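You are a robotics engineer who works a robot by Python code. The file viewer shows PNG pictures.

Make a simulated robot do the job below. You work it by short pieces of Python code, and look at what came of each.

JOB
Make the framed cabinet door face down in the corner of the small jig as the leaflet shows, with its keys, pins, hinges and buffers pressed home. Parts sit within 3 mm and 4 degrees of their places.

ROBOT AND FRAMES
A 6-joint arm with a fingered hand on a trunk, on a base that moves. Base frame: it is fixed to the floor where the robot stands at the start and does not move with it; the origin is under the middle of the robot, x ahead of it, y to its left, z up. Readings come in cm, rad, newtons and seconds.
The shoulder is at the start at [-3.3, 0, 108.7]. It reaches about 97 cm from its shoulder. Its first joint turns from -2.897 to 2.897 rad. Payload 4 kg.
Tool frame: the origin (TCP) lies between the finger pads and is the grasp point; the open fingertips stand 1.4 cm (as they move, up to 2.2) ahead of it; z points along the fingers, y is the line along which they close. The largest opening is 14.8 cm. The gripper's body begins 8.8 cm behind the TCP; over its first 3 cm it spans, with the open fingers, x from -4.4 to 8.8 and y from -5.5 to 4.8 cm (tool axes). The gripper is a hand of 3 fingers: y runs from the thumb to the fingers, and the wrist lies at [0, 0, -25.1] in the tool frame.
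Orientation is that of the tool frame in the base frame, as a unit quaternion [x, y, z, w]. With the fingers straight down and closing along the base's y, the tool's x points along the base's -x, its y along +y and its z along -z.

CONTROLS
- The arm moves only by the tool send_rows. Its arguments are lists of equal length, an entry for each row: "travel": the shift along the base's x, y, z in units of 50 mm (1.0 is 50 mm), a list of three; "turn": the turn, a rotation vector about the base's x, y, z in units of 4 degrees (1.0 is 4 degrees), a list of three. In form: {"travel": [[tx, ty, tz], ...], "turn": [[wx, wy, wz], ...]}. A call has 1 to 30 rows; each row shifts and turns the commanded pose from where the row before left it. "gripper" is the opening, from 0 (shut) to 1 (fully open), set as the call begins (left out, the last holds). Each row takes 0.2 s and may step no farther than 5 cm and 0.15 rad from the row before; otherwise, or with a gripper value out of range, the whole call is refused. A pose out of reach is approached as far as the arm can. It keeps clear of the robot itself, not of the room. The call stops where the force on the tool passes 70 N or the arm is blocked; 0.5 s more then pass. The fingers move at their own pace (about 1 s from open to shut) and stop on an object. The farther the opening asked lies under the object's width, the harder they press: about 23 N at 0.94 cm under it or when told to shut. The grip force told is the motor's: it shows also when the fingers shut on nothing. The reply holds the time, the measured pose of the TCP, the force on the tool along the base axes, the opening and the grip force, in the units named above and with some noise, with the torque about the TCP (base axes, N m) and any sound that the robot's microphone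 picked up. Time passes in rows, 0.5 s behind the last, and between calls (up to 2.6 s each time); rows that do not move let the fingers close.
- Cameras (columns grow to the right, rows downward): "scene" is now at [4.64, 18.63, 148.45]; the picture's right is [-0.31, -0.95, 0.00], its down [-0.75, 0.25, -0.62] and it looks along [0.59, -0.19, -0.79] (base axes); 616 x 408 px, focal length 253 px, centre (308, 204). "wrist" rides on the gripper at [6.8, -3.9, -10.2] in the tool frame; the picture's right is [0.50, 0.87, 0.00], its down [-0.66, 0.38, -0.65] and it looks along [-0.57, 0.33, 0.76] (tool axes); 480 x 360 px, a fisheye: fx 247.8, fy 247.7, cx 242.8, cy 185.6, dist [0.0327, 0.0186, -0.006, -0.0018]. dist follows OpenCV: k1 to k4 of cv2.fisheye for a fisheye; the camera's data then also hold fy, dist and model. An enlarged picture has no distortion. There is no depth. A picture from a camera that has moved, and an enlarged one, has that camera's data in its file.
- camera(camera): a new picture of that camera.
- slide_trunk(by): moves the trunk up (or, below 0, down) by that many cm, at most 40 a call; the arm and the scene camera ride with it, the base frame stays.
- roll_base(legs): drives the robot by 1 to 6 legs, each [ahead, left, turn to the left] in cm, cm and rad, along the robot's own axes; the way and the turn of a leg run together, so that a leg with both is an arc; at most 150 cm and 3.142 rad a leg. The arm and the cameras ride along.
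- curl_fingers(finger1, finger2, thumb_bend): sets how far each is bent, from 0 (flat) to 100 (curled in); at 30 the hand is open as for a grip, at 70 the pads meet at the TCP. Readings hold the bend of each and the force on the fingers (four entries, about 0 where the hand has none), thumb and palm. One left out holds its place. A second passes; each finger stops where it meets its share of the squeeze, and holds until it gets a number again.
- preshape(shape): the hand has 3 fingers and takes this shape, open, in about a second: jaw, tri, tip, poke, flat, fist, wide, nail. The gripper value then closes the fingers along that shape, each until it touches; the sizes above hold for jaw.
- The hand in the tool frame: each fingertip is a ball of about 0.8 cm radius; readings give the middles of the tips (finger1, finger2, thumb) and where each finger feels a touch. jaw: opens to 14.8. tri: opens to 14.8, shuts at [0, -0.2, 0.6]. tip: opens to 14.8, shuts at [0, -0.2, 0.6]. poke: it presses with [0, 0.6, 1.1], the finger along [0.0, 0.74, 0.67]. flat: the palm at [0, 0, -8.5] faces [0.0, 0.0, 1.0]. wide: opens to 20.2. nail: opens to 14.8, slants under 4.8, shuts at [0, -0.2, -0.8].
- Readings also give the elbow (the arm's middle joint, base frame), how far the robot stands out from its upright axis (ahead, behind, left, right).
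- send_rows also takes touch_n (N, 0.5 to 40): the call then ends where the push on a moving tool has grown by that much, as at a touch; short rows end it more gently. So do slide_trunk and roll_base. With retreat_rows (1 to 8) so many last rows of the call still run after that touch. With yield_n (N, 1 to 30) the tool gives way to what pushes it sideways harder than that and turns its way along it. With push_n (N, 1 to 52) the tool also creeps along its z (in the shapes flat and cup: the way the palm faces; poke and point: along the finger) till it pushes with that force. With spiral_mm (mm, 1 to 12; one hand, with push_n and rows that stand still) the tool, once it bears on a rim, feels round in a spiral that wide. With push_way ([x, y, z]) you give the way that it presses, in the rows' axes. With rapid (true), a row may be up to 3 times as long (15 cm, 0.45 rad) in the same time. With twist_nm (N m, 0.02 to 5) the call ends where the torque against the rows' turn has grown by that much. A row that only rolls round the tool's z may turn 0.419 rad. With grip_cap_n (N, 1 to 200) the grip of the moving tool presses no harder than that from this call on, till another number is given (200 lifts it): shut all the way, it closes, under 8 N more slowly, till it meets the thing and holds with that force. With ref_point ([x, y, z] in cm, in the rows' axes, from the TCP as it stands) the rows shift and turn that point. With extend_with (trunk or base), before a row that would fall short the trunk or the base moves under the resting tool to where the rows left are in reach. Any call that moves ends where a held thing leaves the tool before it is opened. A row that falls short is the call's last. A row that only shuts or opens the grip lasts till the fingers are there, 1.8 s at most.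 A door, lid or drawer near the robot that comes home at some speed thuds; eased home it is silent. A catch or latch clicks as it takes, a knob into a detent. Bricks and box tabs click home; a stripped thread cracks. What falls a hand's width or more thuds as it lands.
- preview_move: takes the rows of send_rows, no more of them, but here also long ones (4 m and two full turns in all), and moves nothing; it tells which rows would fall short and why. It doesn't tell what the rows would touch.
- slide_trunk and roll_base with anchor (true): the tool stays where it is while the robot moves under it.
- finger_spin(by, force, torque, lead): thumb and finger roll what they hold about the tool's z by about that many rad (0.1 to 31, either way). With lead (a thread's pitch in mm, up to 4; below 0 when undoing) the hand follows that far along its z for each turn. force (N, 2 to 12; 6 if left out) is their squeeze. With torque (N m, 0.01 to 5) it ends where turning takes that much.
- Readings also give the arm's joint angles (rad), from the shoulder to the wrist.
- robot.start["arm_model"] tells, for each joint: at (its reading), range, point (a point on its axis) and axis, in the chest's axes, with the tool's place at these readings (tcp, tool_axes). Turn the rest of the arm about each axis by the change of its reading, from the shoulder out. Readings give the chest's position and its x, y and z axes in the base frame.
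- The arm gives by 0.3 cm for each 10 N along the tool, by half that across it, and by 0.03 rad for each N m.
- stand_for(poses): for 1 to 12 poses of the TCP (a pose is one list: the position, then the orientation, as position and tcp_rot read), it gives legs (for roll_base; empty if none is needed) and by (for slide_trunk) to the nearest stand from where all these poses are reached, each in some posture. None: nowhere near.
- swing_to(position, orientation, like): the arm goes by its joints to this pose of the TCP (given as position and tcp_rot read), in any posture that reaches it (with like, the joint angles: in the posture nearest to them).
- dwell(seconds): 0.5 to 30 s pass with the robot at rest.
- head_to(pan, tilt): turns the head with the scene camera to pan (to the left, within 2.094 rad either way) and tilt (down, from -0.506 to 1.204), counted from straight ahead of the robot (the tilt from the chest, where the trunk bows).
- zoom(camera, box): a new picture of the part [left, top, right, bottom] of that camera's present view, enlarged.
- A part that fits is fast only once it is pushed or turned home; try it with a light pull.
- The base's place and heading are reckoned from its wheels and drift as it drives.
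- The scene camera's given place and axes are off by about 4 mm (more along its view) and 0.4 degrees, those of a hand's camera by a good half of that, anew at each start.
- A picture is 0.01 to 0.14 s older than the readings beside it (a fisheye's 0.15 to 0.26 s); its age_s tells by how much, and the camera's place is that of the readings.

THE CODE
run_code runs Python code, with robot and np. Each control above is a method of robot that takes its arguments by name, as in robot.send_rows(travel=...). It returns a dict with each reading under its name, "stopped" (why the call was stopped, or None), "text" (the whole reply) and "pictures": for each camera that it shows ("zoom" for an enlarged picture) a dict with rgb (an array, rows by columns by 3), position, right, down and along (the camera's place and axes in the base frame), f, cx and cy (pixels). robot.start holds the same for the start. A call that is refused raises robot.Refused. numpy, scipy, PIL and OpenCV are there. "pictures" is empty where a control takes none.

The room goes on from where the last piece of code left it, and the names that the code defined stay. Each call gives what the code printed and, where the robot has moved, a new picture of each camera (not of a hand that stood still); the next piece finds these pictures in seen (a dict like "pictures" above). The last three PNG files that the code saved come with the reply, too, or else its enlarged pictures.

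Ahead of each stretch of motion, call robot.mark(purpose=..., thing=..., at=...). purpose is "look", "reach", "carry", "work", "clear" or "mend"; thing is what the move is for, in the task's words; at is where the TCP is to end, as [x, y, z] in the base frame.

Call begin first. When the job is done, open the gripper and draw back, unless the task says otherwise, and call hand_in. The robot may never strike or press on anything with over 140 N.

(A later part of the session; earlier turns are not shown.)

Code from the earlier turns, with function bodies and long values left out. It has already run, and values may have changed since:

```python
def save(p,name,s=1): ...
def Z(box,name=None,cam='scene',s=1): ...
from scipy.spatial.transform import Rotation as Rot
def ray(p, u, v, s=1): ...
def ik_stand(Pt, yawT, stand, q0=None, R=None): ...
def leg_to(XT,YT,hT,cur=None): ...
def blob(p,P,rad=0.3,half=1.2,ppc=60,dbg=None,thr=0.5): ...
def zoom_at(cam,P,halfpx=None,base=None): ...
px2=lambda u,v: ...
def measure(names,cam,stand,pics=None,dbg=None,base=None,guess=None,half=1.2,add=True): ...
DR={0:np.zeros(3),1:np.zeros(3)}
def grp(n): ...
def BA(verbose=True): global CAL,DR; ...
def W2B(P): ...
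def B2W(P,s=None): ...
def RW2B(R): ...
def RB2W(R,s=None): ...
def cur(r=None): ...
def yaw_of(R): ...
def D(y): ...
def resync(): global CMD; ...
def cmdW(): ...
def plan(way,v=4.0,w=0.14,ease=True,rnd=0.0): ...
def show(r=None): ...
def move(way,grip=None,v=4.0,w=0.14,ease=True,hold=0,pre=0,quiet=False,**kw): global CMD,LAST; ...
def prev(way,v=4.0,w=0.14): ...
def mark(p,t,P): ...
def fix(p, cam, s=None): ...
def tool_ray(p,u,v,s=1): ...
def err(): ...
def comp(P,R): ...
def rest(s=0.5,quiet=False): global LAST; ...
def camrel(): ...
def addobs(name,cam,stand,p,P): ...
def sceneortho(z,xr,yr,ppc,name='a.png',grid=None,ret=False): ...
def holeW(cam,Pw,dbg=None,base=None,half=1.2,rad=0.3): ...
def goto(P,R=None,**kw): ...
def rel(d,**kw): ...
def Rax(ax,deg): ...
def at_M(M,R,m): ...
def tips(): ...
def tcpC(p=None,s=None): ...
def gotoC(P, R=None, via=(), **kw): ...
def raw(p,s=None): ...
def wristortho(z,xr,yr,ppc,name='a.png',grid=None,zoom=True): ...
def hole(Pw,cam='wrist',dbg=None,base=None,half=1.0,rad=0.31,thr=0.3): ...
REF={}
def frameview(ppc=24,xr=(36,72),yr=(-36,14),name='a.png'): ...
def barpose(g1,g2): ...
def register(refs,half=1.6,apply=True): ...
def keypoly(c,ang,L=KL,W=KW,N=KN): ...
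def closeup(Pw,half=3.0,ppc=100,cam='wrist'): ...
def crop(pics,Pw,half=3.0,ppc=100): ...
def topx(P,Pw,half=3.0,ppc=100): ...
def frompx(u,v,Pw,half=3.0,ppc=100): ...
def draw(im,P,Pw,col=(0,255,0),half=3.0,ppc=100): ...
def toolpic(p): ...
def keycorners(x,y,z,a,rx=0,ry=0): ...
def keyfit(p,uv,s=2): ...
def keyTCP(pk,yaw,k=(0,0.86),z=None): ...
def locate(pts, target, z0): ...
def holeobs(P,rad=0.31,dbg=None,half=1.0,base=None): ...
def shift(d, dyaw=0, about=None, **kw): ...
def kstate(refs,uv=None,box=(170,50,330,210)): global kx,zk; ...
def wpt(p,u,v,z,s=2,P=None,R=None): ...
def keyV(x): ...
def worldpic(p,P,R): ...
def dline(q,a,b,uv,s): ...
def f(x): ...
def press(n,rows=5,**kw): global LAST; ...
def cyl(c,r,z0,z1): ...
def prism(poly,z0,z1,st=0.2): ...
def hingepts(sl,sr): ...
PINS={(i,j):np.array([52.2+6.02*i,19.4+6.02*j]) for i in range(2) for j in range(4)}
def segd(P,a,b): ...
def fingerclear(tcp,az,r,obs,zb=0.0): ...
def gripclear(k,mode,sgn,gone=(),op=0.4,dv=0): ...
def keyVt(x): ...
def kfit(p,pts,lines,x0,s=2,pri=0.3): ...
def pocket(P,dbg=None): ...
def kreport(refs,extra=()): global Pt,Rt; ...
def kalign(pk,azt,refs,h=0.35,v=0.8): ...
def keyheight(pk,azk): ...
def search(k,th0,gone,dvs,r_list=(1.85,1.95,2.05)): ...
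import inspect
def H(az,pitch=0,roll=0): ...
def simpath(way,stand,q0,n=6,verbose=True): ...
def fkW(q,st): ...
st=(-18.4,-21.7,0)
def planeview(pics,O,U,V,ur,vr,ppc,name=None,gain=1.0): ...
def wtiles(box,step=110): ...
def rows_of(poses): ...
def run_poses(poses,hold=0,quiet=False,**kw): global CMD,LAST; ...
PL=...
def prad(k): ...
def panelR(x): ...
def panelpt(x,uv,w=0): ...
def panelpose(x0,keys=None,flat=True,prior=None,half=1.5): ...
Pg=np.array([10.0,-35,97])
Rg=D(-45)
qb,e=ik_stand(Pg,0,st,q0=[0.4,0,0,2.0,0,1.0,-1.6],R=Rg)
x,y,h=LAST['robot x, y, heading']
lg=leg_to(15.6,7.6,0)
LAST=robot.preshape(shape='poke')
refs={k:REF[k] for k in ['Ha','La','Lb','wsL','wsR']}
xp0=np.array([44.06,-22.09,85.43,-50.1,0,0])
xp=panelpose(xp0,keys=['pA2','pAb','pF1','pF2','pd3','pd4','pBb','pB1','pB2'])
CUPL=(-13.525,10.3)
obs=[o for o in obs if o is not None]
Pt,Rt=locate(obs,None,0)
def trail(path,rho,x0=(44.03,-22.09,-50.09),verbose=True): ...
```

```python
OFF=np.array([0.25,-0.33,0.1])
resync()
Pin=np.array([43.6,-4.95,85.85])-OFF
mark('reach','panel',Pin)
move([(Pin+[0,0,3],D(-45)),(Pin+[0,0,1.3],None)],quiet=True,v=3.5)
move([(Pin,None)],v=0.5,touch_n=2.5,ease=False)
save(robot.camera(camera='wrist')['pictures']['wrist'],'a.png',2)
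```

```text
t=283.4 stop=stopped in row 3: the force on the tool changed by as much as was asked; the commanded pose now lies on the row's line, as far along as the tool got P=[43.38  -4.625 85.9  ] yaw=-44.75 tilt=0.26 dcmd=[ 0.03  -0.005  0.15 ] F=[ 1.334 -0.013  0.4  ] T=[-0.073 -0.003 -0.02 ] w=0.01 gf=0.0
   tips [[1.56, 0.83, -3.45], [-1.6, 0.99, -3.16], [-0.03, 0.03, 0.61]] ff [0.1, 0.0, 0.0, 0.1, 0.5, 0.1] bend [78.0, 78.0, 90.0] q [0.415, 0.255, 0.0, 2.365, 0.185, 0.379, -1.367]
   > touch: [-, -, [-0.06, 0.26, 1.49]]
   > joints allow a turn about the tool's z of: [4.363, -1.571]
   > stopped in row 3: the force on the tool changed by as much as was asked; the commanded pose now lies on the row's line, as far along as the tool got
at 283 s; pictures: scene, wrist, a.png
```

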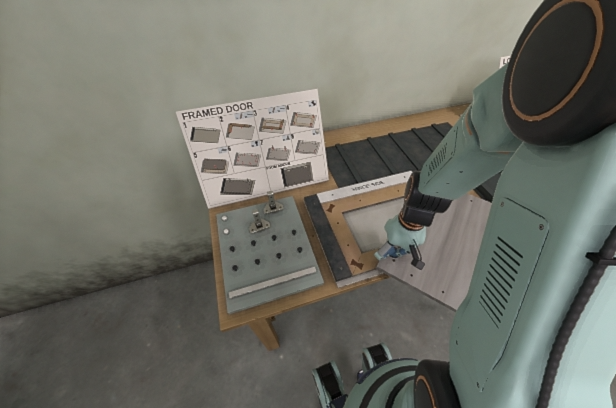

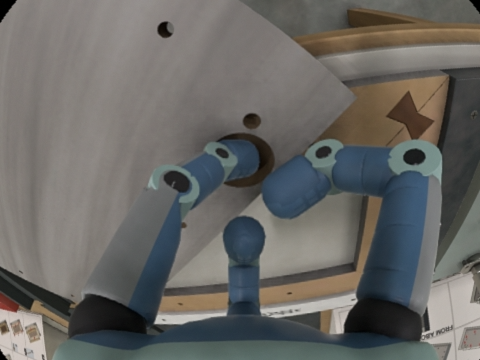

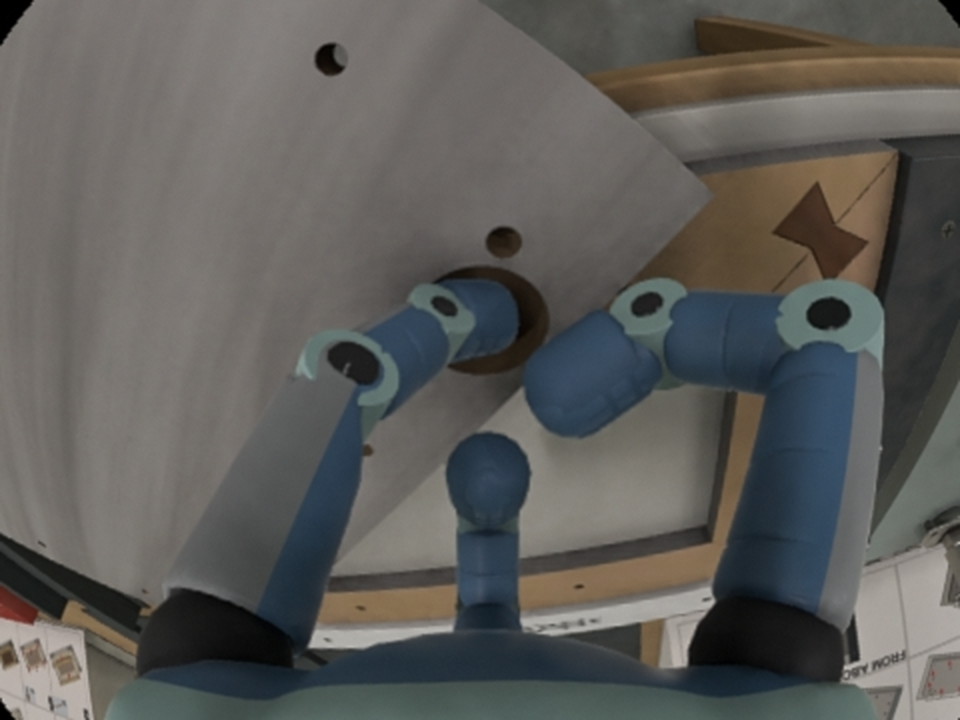

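```python
zt=85.97
Pe=np.array([62.0,-1.2,0])-OFF*[1,1,0]+[0,0,zt]
mark('carry','panel',Pe)
move([(np.array([44.3,-4.9,0])-OFF*[1,1,0]+[0,0,zt],None),(Pe,None)],v=1.3,hold=1)
xp=panelpose([52,-15.5,85.43,-85,0,0],keys=['pA1','pA2','pAb','pF1','pF2','pH1','pH2','pBb','pB1','pB2'],half=3.0)
Z([290,160,470,300],'a.png',s=2)
```

```text
t=287.2 stop=None P=[61.715 -0.841 85.97 ] yaw=-45.22 tilt=0.11 dcmd=[-0.035  0.029  0.   ] F=[-3.199 -3.036  0.1  ] T=[-0.051  0.002  0.   ] w=0.01 gf=0.1
   tips [[1.56, 0.83, -3.45], [-1.6, 0.99, -3.16], [-0.01, -0.13, 0.72]] ff [0.0, 0.0, 0.1, 0.0, 3.8, 0.0] bend [78.0, 78.0, 90.0] q [0.199, 0.518, 0.0, 1.789, 0.051, 0.679, -1.011]
   > touch: [-, -, [-0.2, 0.21, 1.14]]
   > joints allow a turn about the tool's z of: [4.014, -1.92]
drop pA2 2.43884849889797
drop pAb 2.013898974274528
drop pA1 0.7547622816137531
panel [ 51.24 -16.24  85.43 -85.42   0.     0.  ] {'pF2': 0.01, 'pH1': 0.01, 'pH2': 0.01, 'pBb': 0.03, 'pB1': 0.03, 'pB2': 0.02}
at 287 s; pictures: scene, wrist, a.png
```

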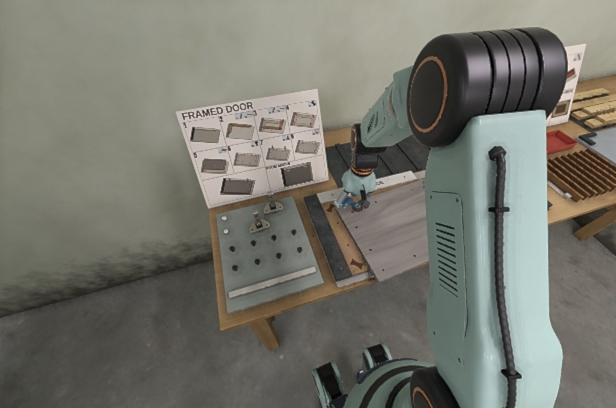

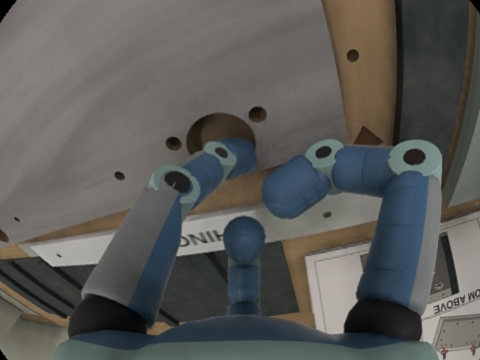

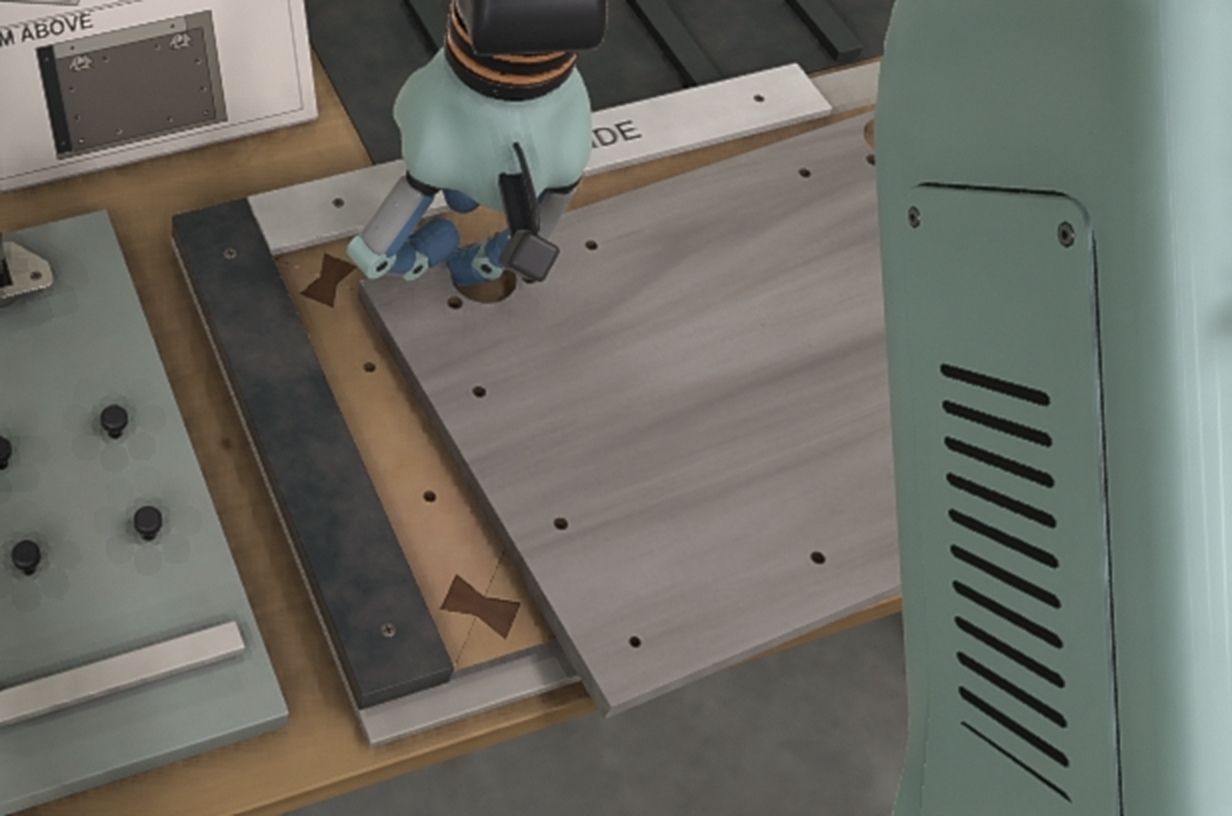

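```python
obs=[holeobs(panelpt(xp,PL[k]),rad=prad(k)) for k in ['pd3','pd4','pB1','pH2']]+[holeobs(REF['La'])]
obs=[o for o in obs if o is not None];print(len(obs))
Pt,Rt=locate(obs,None,0);print(Pt,cur()[0],panelpt(xp,CUPL))
Z([170,95,290,200],'a.png',cam='wrist',s=2)
Z([335,185,385,218],'b.png',s=2)
```

```text
4
locate dP [ 0.316 -0.245  0.081] dyaw 0.75 res mrad 7.9
[61.96  -1.16  86.009] [61.715 -0.841 85.97 ] [60.426 -1.932 85.43 ]
at 287 s; pictures: a.png, b.png
```

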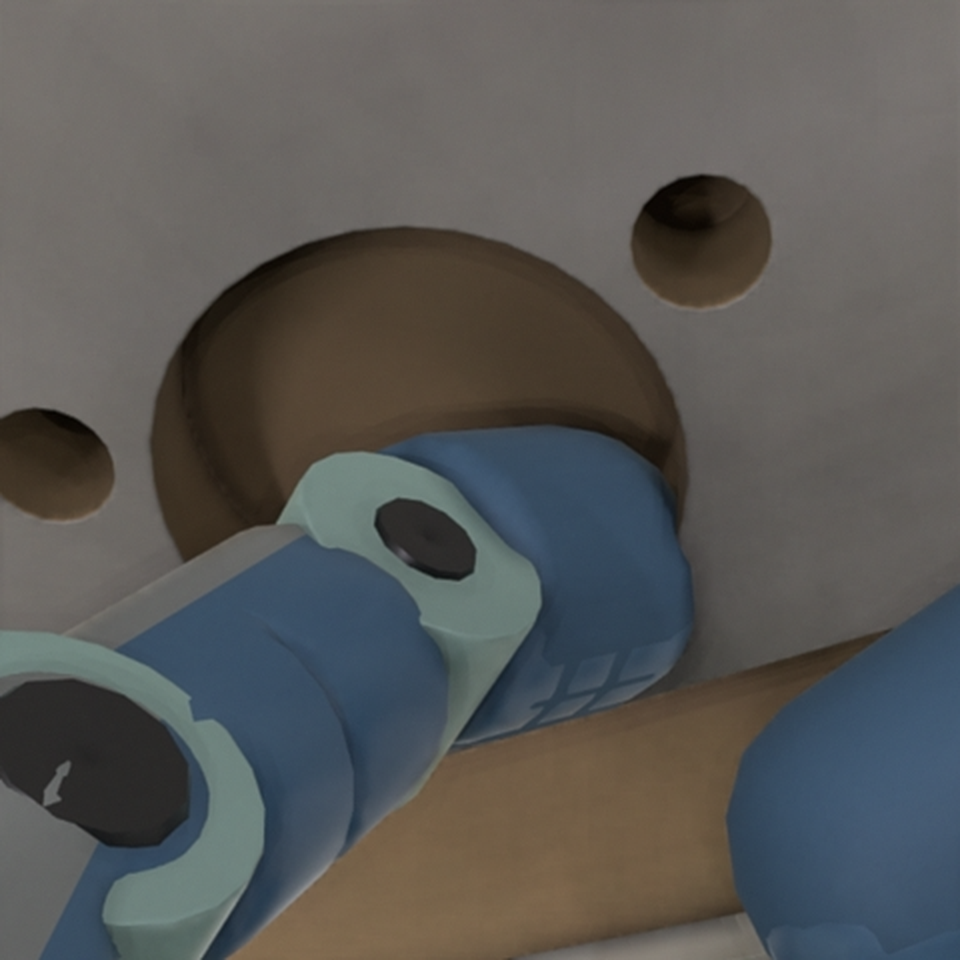

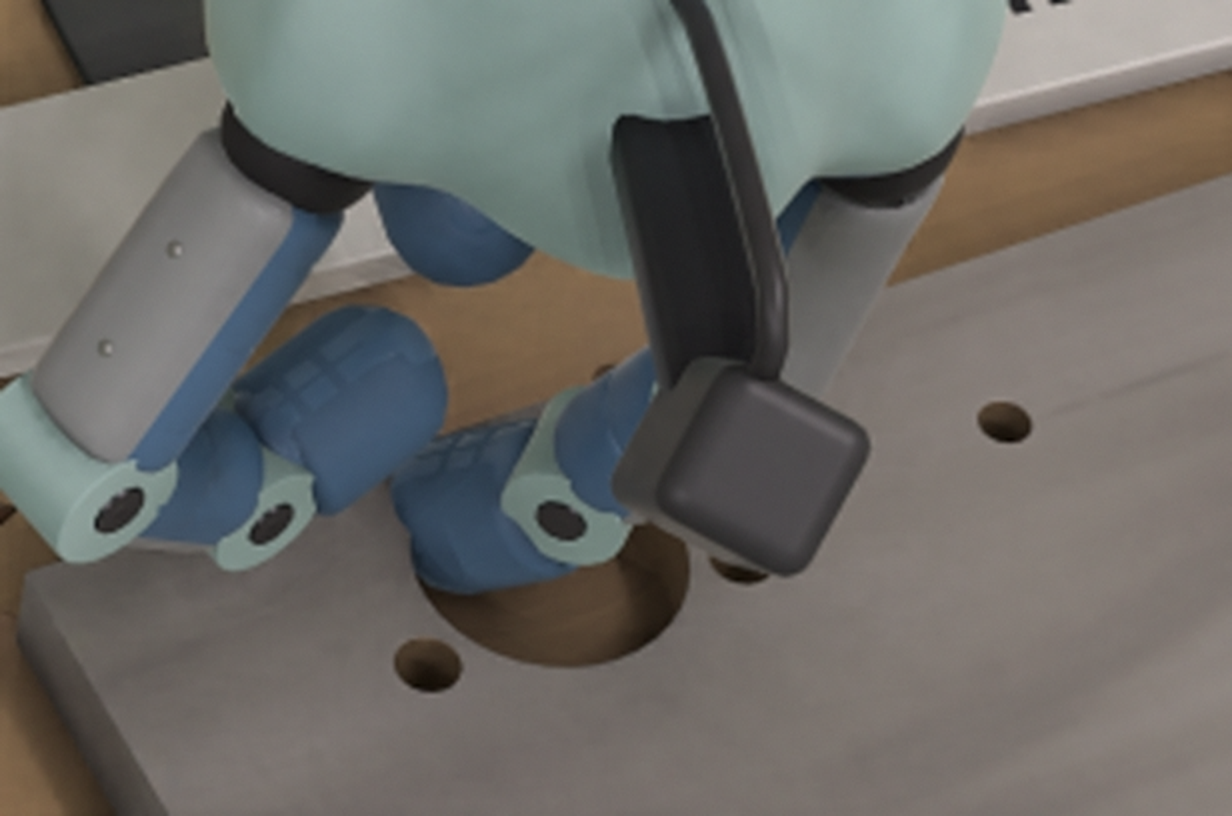

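```python
for k in ['La','Lb','wsL','wsR']:
    h_=hole(REF[k],'scene',half=1.6)
    print(k,None if h_ is None else h_-REF[k])
obs=[holeobs(panelpt(xp,PL[k]),rad=prad(k)) for k in ['pd3','pd4','pB1','pH2']]
print([o is not None for o in obs])
obs=[o for o in obs if o is not None]
Pt,Rt=locate(obs,None,0);print(Pt,cur()[0],panelpt(xp,CUPL))
o=holeobs(REF['La']);print(wpt(o[1],o[2],o[3],83.95,s=1)-REF['La'])
sceneortho(83.95,(36,72),(-34,14),26,'a.png',grid=2)
```

```text
La [0.071 0.017 0.   ]
Lb [0.08  0.001 0.   ]
wsL [0.006 0.082 0.   ]
wsR [0.028 0.068 0.   ]
[True, True, False, True]
locate dP [ 0.431 -0.321 -0.029] dyaw -0.24 res mrad 0.5
[62.075 -1.235 85.898] [61.715 -0.841 85.97 ] [60.426 -1.932 85.43 ]
[ 0.24  -0.038  0.   ]
at 287 s; pictures: a.png
```

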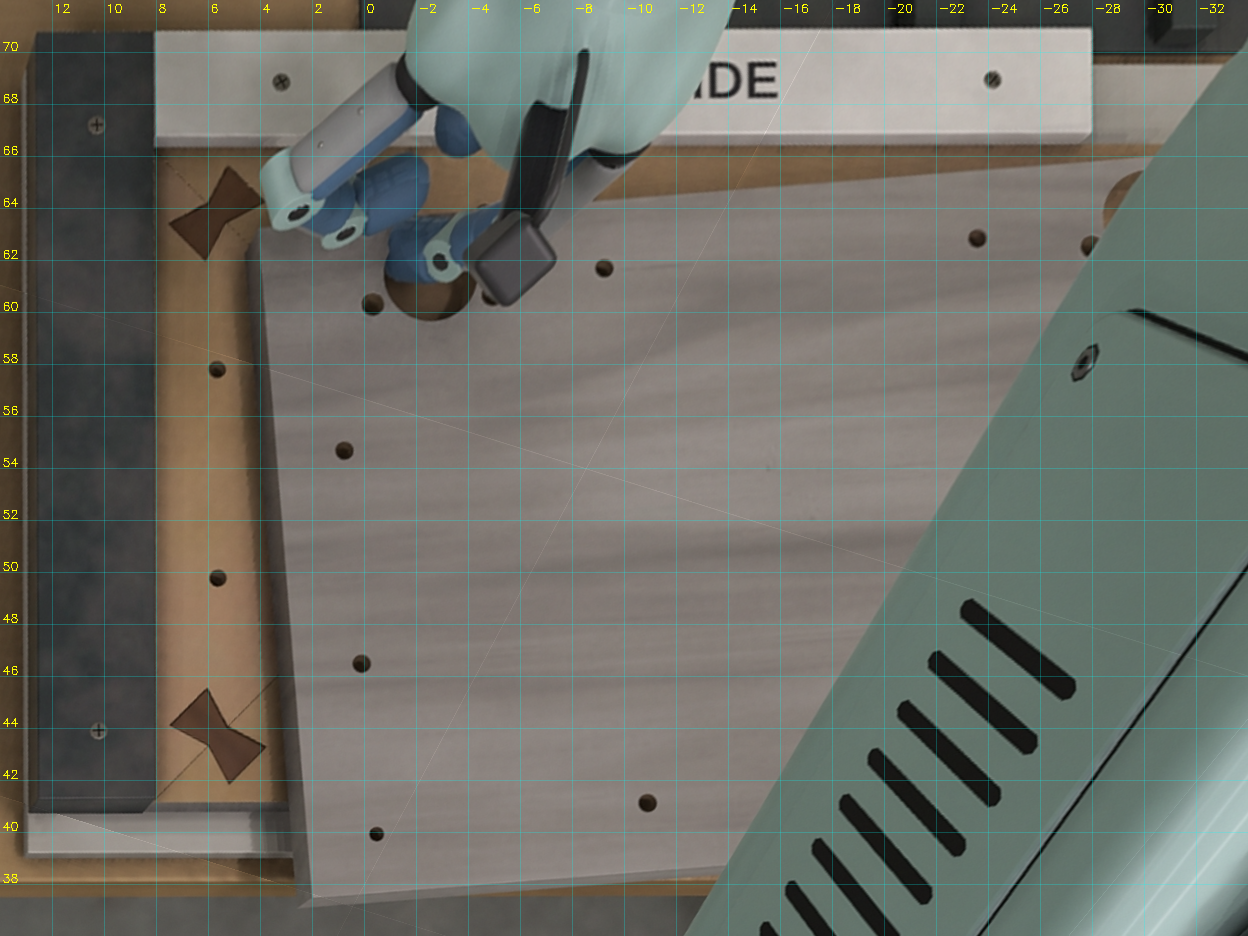

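```python
resync()
O2=OFF*[1,1,0]
Pe=np.array([65.45,3.2,zt-0.05])-O2
mark('carry','panel',Pe)
move([(np.array([65.3,1.3,zt-0.05])-O2,None),(Pe,None)],v=0.5,touch_n=7,ease=False)
xp=panelpose([53.7,-11.8,85.43,-90,0,0],keys=['pF2','pH1','pH2','pBb','pB1','pB2'],half=1.5)
sceneortho(85.43,(36,72),(-34,14),26,'a.png',grid=2)
```

```text
t=289.4 stop=stopped in row 8: the force on the tool changed by as much as was asked; the commanded pose now lies on the row's line, as far along as the tool got P=[63.871  0.769 85.81 ] yaw=-45.22 tilt=0.00 dcmd=[-1.329 -2.761 -0.11 ] F=[0.654 0.151 0.7  ] T=[-0.01   0.002 -0.01 ] w=0.01 gf=0.0
   tips [[1.55, 1.04, -3.23], [-1.6, 0.99, -3.16], [-0.03, 0.19, 0.52]] ff [0.0, 0.0, 0.0, 0.1, 0.0, 0.1] bend [78.0, 78.0, 92.0] q [0.161, 0.553, 0.0, 1.716, 0.04, 0.714, -0.965]
   > joints allow a turn about the tool's z of: [3.84, -1.92]
   > stopped in row 8: the force on the tool changed by as much as was asked; the commanded pose now lies on the row's line, as far along as the tool got
panel [ 54.76 -11.86  85.43 -85.86   0.     0.  ] {'pH1': 0.0}
at 289 s; pictures: scene, wrist, a.png
```

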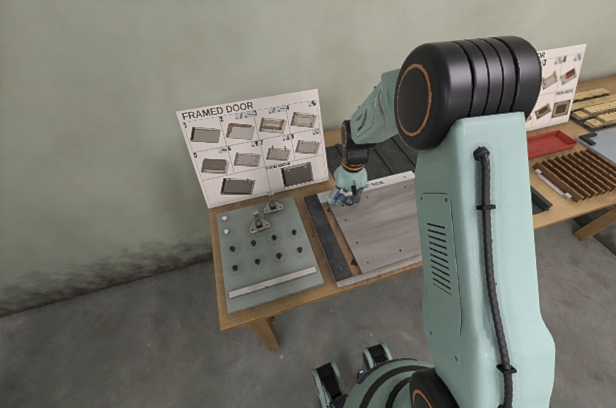

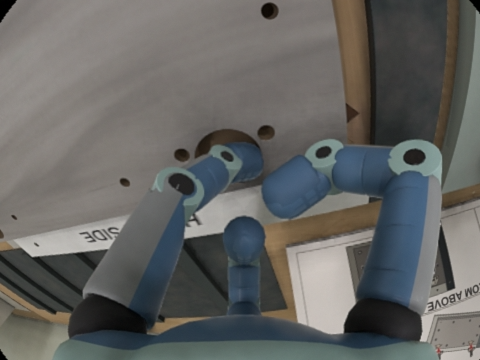

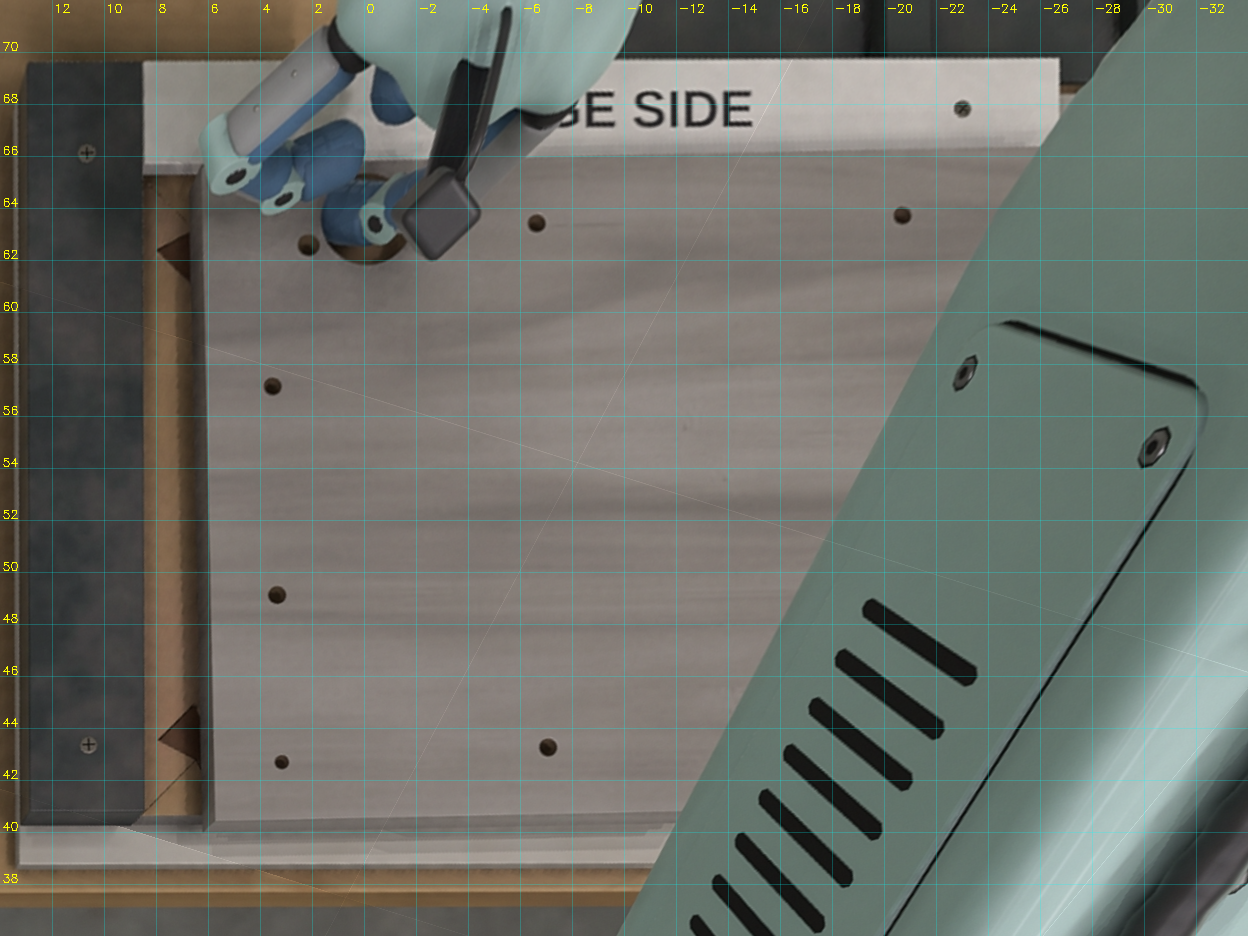

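```python
resync()
Pe=np.array([65.15,3.3,85.92])-O2
mark('carry','panel',Pe)
move([(np.array([64.9,1.6,85.92])-O2,None),(Pe,None)],v=0.35,touch_n=15,ease=False,hold=2)
sceneortho(85.43,(36,72),(-34,14),26,'a.png',grid=2)
xp=panelpose([53.7,-11.8,85.43,-90,0,0],keys=['pF2','pH1','pH2','pBb','pB1','pB2'],half=1.2)
```

```text
t=292.0 stop=None P=[64.854  3.443 86.   ] yaw=-45.22 tilt=0.11 dcmd=[-0.046 -0.187  0.08 ] F=[-1.908 -3.655  1.7  ] T=[-0.049  0.012  0.02 ] w=0.01 gf=0.1
   tips [[1.55, 1.04, -3.23], [-1.6, 0.99, -3.16], [0.03, -0.13, 0.66]] ff [0.0, 0.0, 0.1, 0.0, 4.6, 0.1] bend [78.0, 78.0, 89.0] q [0.105, 0.564, 0.0, 1.686, 0.024, 0.735, -0.897]
   > mean force: [-1.37, -4.42, 0.95]
   > touch: [-, -, [0.01, 0.07, 0.59]]
   > joints allow a turn about the tool's z of: [3.84, -2.094]
panel [ 53.8  -11.7   85.43 -89.82   0.     0.  ] {'pF2': 0.01, 'pH1': 0.01, 'pH2': 0.0, 'pBb': 0.03, 'pB1': 0.02, 'pB2': 0.02}
at 292 s; pictures: scene, wrist, a.png
```

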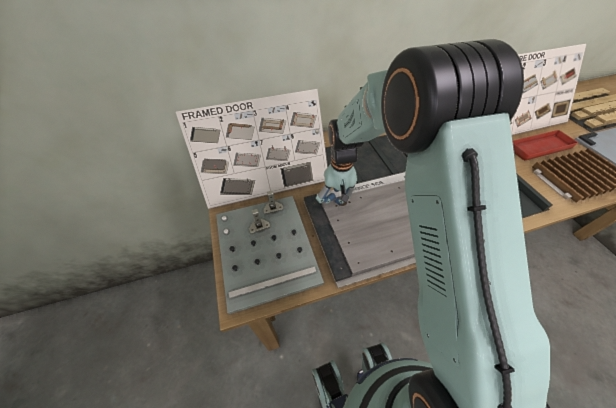

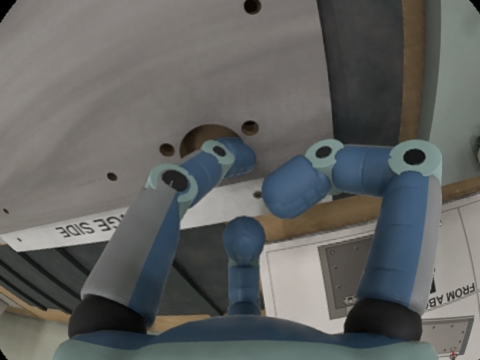

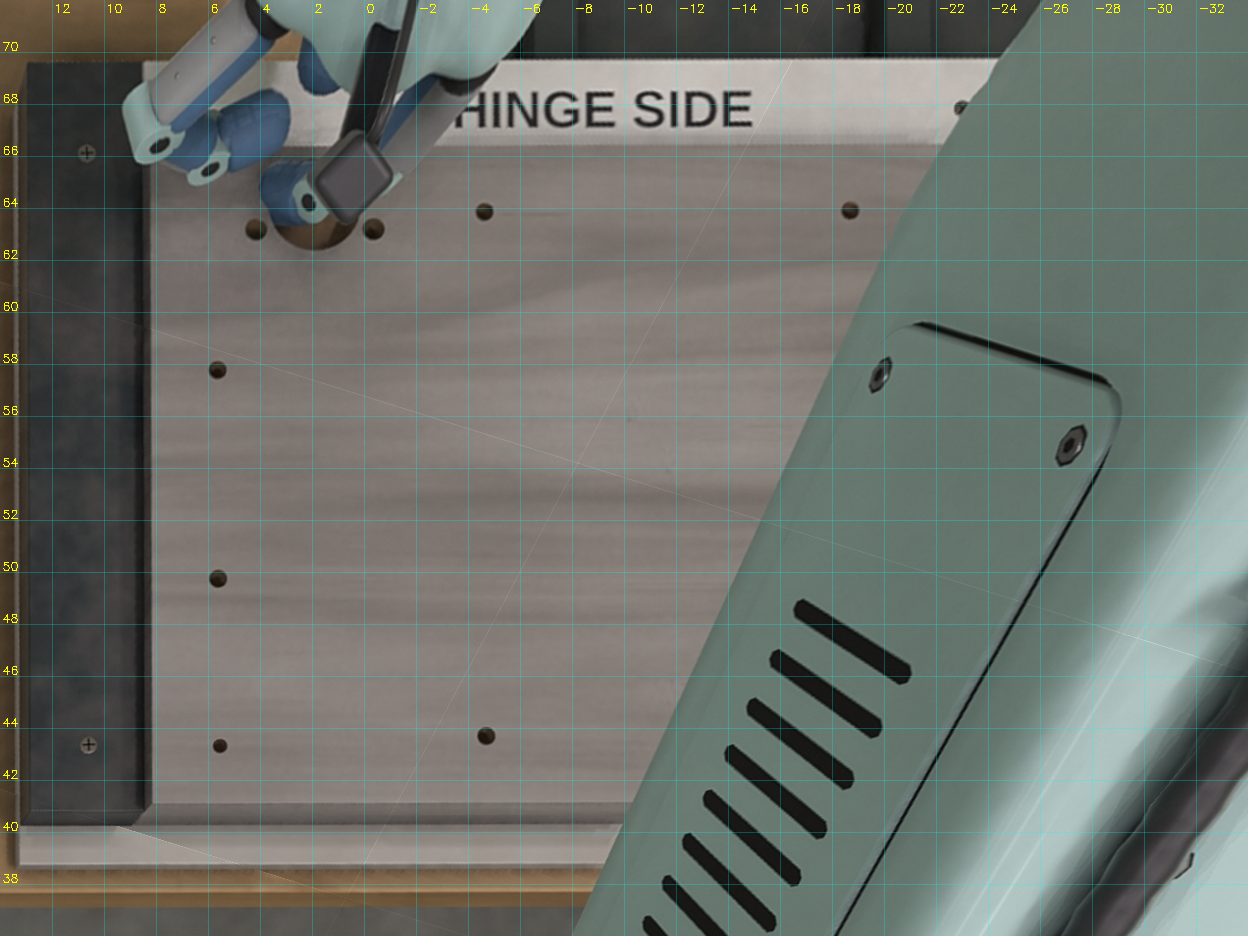

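```python
mark('work','panel',cmdW()[0]+[0.22,0.25,0])
rel([0.22,0.25,0],v=0.15,ease=False,hold=3,touch_n=10)
xp=panelpose([53.7,-11.8,85.43,-90,0,0],keys=['pF2','pH1','pH2','pBb','pB1','pB2'],half=1.2)
for k in ['pB1','pB2','pH1','pH2','pF2']: print(k,hole(panelpt(xp,PL[k]),'scene'))
Z([170,95,290,200],'a.png',cam='wrist',s=2)
```

```text
t=293.7 stop=None P=[64.982  3.505 86.05 ] yaw=-45.22 tilt=0.16 dcmd=[-0.138 -0.375  0.13 ] F=[-3.397 -8.131  0.4  ] T=[-0.1    0.055  0.   ] w=0.01 gf=0.1
   tips [[1.55, 1.04, -3.23], [-1.6, 0.99, -3.16], [-0.09, -0.27, 0.73]] ff [0.0, 0.0, 0.1, 0.0, 9.6, 0.0] bend [78.0, 78.0, 88.0] q [0.101, 0.567, 0.0, 1.682, 0.021, 0.737, -0.892]
   > mean force: [-2.15, -8.6, 1.58]
   > touch: [-, -, [0.07, -0.02, 0.95]]
   > joints allow a turn about the tool's z of: [3.84, -2.094]
panel [ 53.8  -11.7   85.43 -89.82   0.     0.  ] {'pF2': 0.01, 'pH1': 0.01, 'pH2': 0.01, 'pBb': 0.03, 'pB1': 0.02, 'pB2': 0.02}
pB1 [57.763  5.633 85.43 ]
pB2 [49.738  5.603 85.43 ]
pH1 [ 63.894 -18.707  85.43 ]
pH2 [63.855 -4.644 85.43 ]
pF2 [43.691 -4.712 85.43 ]
at 294 s; pictures: scene, wrist, a.png
```

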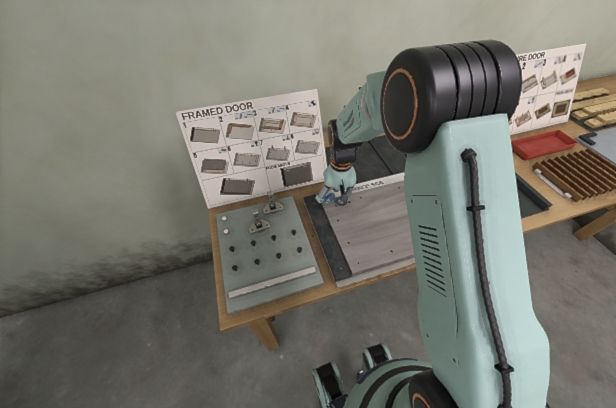

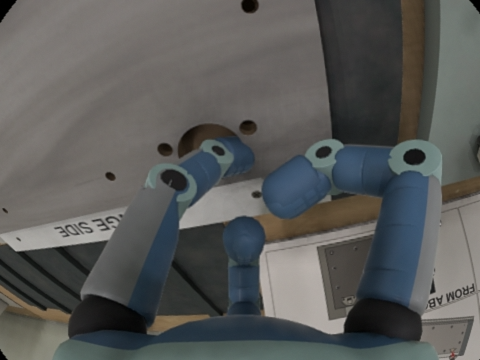

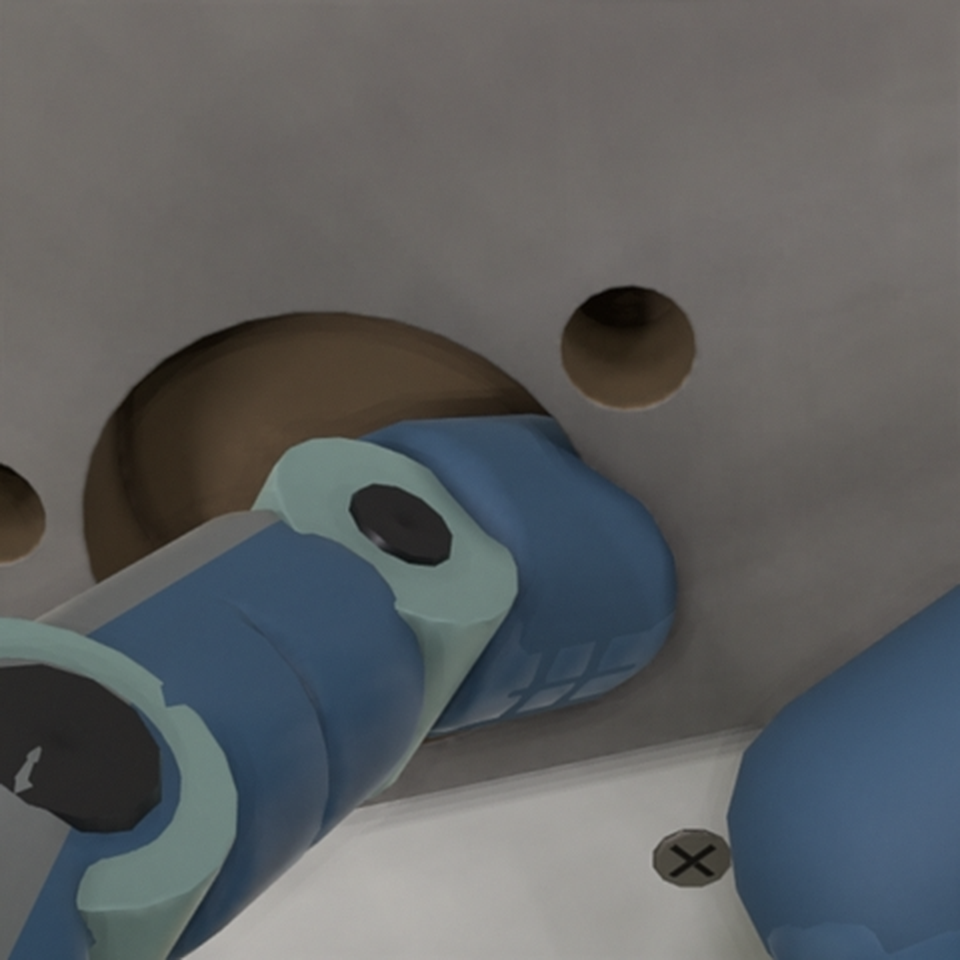

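```python
XP=xp.copy()
resync();P0_=cmdW()[0]
mark('clear','panel',[63,3,91])
move([(P0_+[-1.0,-1.2,0.3],None),(P0_+[-1.3,-1.2,2],None),([62,4,91],D(-55))],v=2.5,quiet=True)
LAST=robot.preshape(shape='tri');resync()
YP=-87
print(PINS)
Pp0=np.array([*PINS[(0,0)][:2],88.0])-O2
mark('reach','pin',Pp0)
move([(Pp0+[2,-3,2.5],D(YP)),(Pp0,D(YP))],grip=3.0/14.8,v=3.5,hold=3)
b=robot.camera(camera='wrist')['pictures']['wrist']
z_=zoom_at('wrist',W2B([*PINS[(0,0)][:2],84.8]),base=b,halfpx=50);save(z_,'a.png',2)
sceneortho(85.43,(36,72),(-36,14),24,'b.png',grid=2)
```

```text
{(0, 0): array([52.2, 19.4]), (0, 1): array([52.2 , 25.42]), (0, 2): array([52.2 , 31.44]), (0, 3): array([52.2 , 37.46]), (1, 0): array([58.22, 19.4 ]), (1, 1): array([58.22, 25.42]), (1, 2): array([58.22, 31.44]), (1, 3): array([58.22, 37.46])}
t=298.4 stop=None P=[51.9   19.748 88.07 ] yaw=-87.11 tilt=0.26 dcmd=[-0.05   0.018  0.07 ] F=[-0.533 -0.077 -0.1  ] T=[-0.014 -0.017  0.01 ] w=2.67 gf=0.1
   tips [[0.69, 0.6, -0.04], [-0.79, 0.52, 0.02], [-0.06, -1.51, 0.2]] ff [0.1, 0.0, 0.1, 0.1, 0.1, 0.0] bend [71.0, 71.0, 63.0] q [-0.267, 0.311, 0.0, 2.122, -0.077, 0.55, 0.284]
   > mean force: [-0.14, 0.06, 0.11]
   > joints allow a turn about the tool's z of: [2.618, -3.316]
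at 298 s; pictures: scene, wrist, a.png, b.png
```

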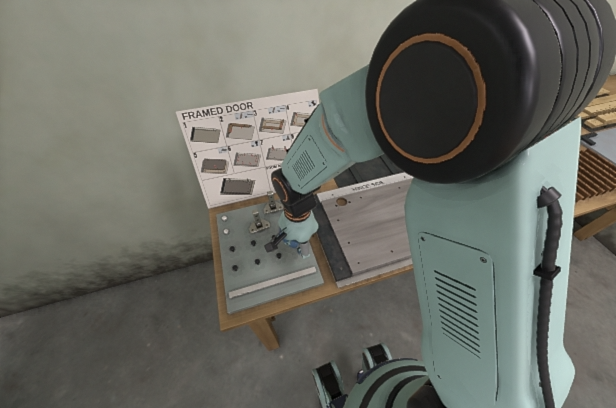

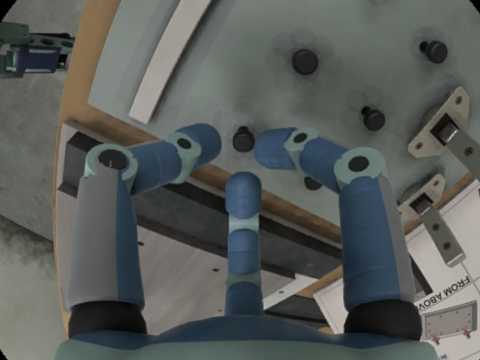

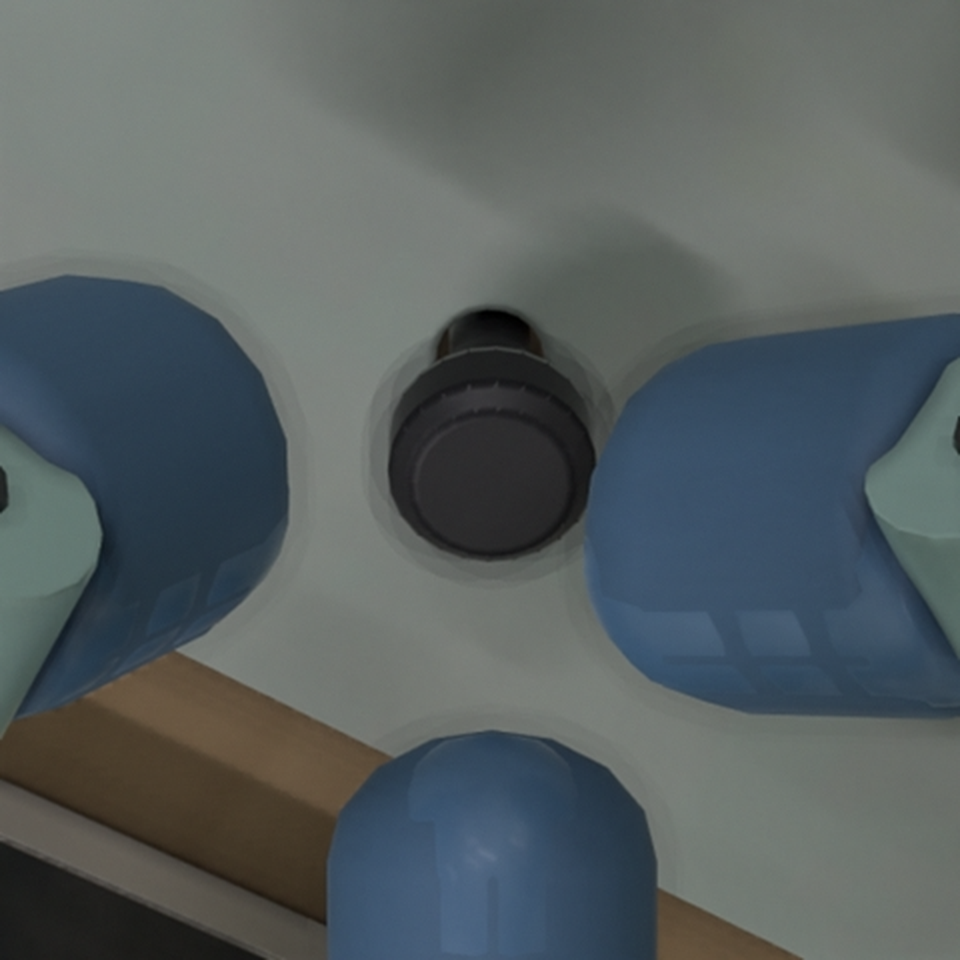

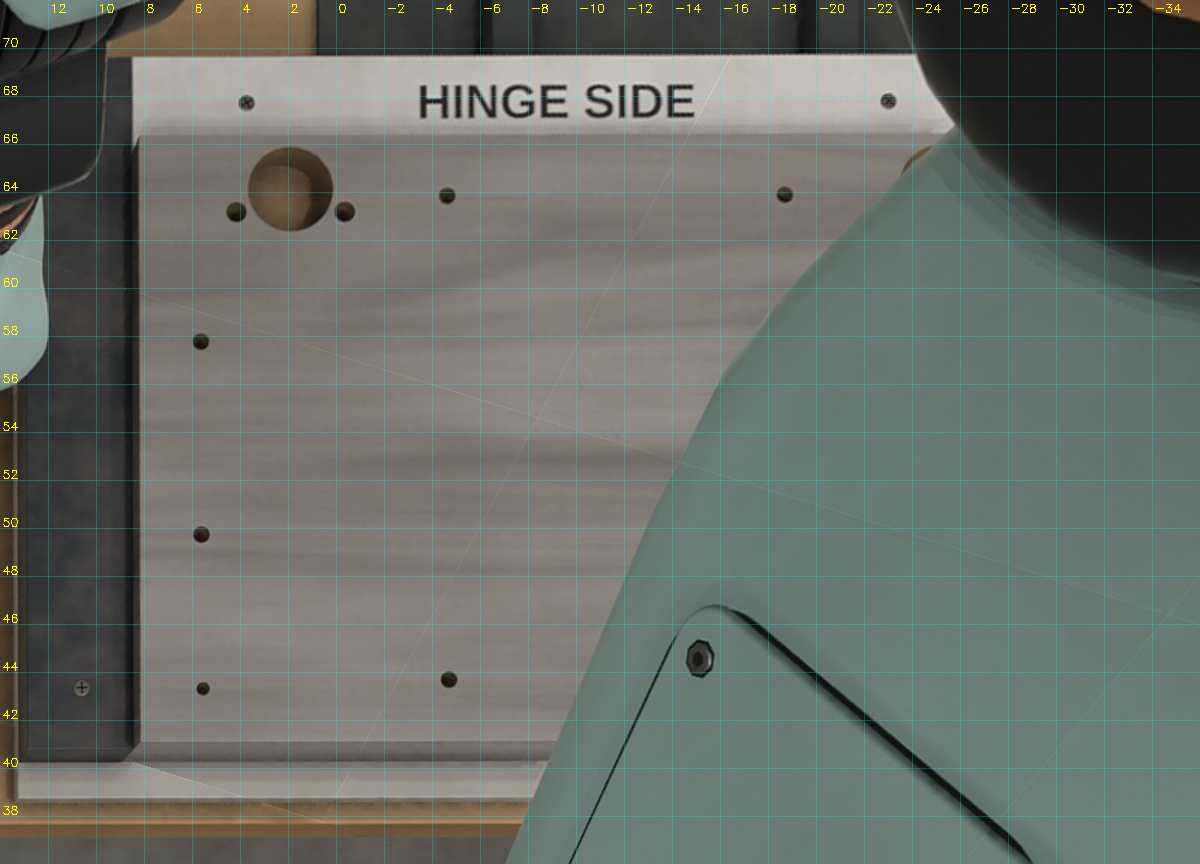

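```python
rest(0.5)
print(LAST['text'])
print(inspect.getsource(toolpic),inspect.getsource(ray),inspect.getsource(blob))
```

```text
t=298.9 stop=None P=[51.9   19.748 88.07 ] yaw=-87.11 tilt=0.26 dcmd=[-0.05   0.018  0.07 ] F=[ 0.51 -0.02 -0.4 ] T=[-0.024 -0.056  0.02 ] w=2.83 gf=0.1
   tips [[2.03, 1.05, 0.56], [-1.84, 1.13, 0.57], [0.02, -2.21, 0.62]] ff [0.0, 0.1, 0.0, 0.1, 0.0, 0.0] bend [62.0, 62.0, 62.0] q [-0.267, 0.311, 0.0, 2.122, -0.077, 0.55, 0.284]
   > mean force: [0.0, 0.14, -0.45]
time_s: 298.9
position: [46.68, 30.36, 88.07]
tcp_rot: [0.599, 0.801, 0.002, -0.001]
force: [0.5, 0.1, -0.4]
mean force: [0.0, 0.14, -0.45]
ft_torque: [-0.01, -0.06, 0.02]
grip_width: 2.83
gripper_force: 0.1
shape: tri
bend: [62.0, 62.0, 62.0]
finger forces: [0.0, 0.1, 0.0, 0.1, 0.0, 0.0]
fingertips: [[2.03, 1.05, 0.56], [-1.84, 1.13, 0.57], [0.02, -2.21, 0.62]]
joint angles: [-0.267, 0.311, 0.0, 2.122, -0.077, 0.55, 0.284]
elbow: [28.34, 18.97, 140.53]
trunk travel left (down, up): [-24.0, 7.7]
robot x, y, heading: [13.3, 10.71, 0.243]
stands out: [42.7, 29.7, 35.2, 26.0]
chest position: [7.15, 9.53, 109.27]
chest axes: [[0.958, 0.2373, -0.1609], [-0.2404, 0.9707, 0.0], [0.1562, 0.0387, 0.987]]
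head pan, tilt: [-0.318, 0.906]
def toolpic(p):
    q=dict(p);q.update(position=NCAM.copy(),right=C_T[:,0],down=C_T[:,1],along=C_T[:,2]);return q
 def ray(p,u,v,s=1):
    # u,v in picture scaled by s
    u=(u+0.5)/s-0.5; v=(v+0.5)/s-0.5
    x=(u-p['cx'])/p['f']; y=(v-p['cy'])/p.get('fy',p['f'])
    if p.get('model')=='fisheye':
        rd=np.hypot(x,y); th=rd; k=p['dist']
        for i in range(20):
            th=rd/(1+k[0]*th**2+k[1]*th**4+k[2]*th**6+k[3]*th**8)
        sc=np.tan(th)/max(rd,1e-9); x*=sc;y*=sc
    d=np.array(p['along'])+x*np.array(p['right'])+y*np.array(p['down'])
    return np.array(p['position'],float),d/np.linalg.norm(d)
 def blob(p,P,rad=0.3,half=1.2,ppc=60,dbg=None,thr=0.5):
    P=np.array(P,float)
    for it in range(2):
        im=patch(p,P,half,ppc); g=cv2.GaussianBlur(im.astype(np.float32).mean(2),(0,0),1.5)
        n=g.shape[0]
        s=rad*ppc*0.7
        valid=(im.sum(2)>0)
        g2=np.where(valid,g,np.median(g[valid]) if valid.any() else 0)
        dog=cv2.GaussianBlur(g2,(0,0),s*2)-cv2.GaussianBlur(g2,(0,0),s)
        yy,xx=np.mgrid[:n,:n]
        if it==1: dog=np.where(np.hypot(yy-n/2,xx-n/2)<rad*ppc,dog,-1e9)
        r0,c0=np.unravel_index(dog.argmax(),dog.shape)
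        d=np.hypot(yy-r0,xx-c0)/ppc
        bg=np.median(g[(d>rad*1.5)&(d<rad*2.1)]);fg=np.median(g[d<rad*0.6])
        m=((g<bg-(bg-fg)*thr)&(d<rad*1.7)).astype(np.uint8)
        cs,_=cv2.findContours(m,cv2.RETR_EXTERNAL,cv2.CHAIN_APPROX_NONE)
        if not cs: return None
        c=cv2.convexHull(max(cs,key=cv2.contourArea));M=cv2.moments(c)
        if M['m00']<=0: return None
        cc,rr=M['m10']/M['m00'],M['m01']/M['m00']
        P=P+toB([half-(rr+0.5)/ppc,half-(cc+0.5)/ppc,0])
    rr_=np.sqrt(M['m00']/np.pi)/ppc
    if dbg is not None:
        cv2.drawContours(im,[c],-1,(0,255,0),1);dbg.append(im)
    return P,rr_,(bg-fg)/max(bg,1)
at 299 s; pictures: scene, wrist
```

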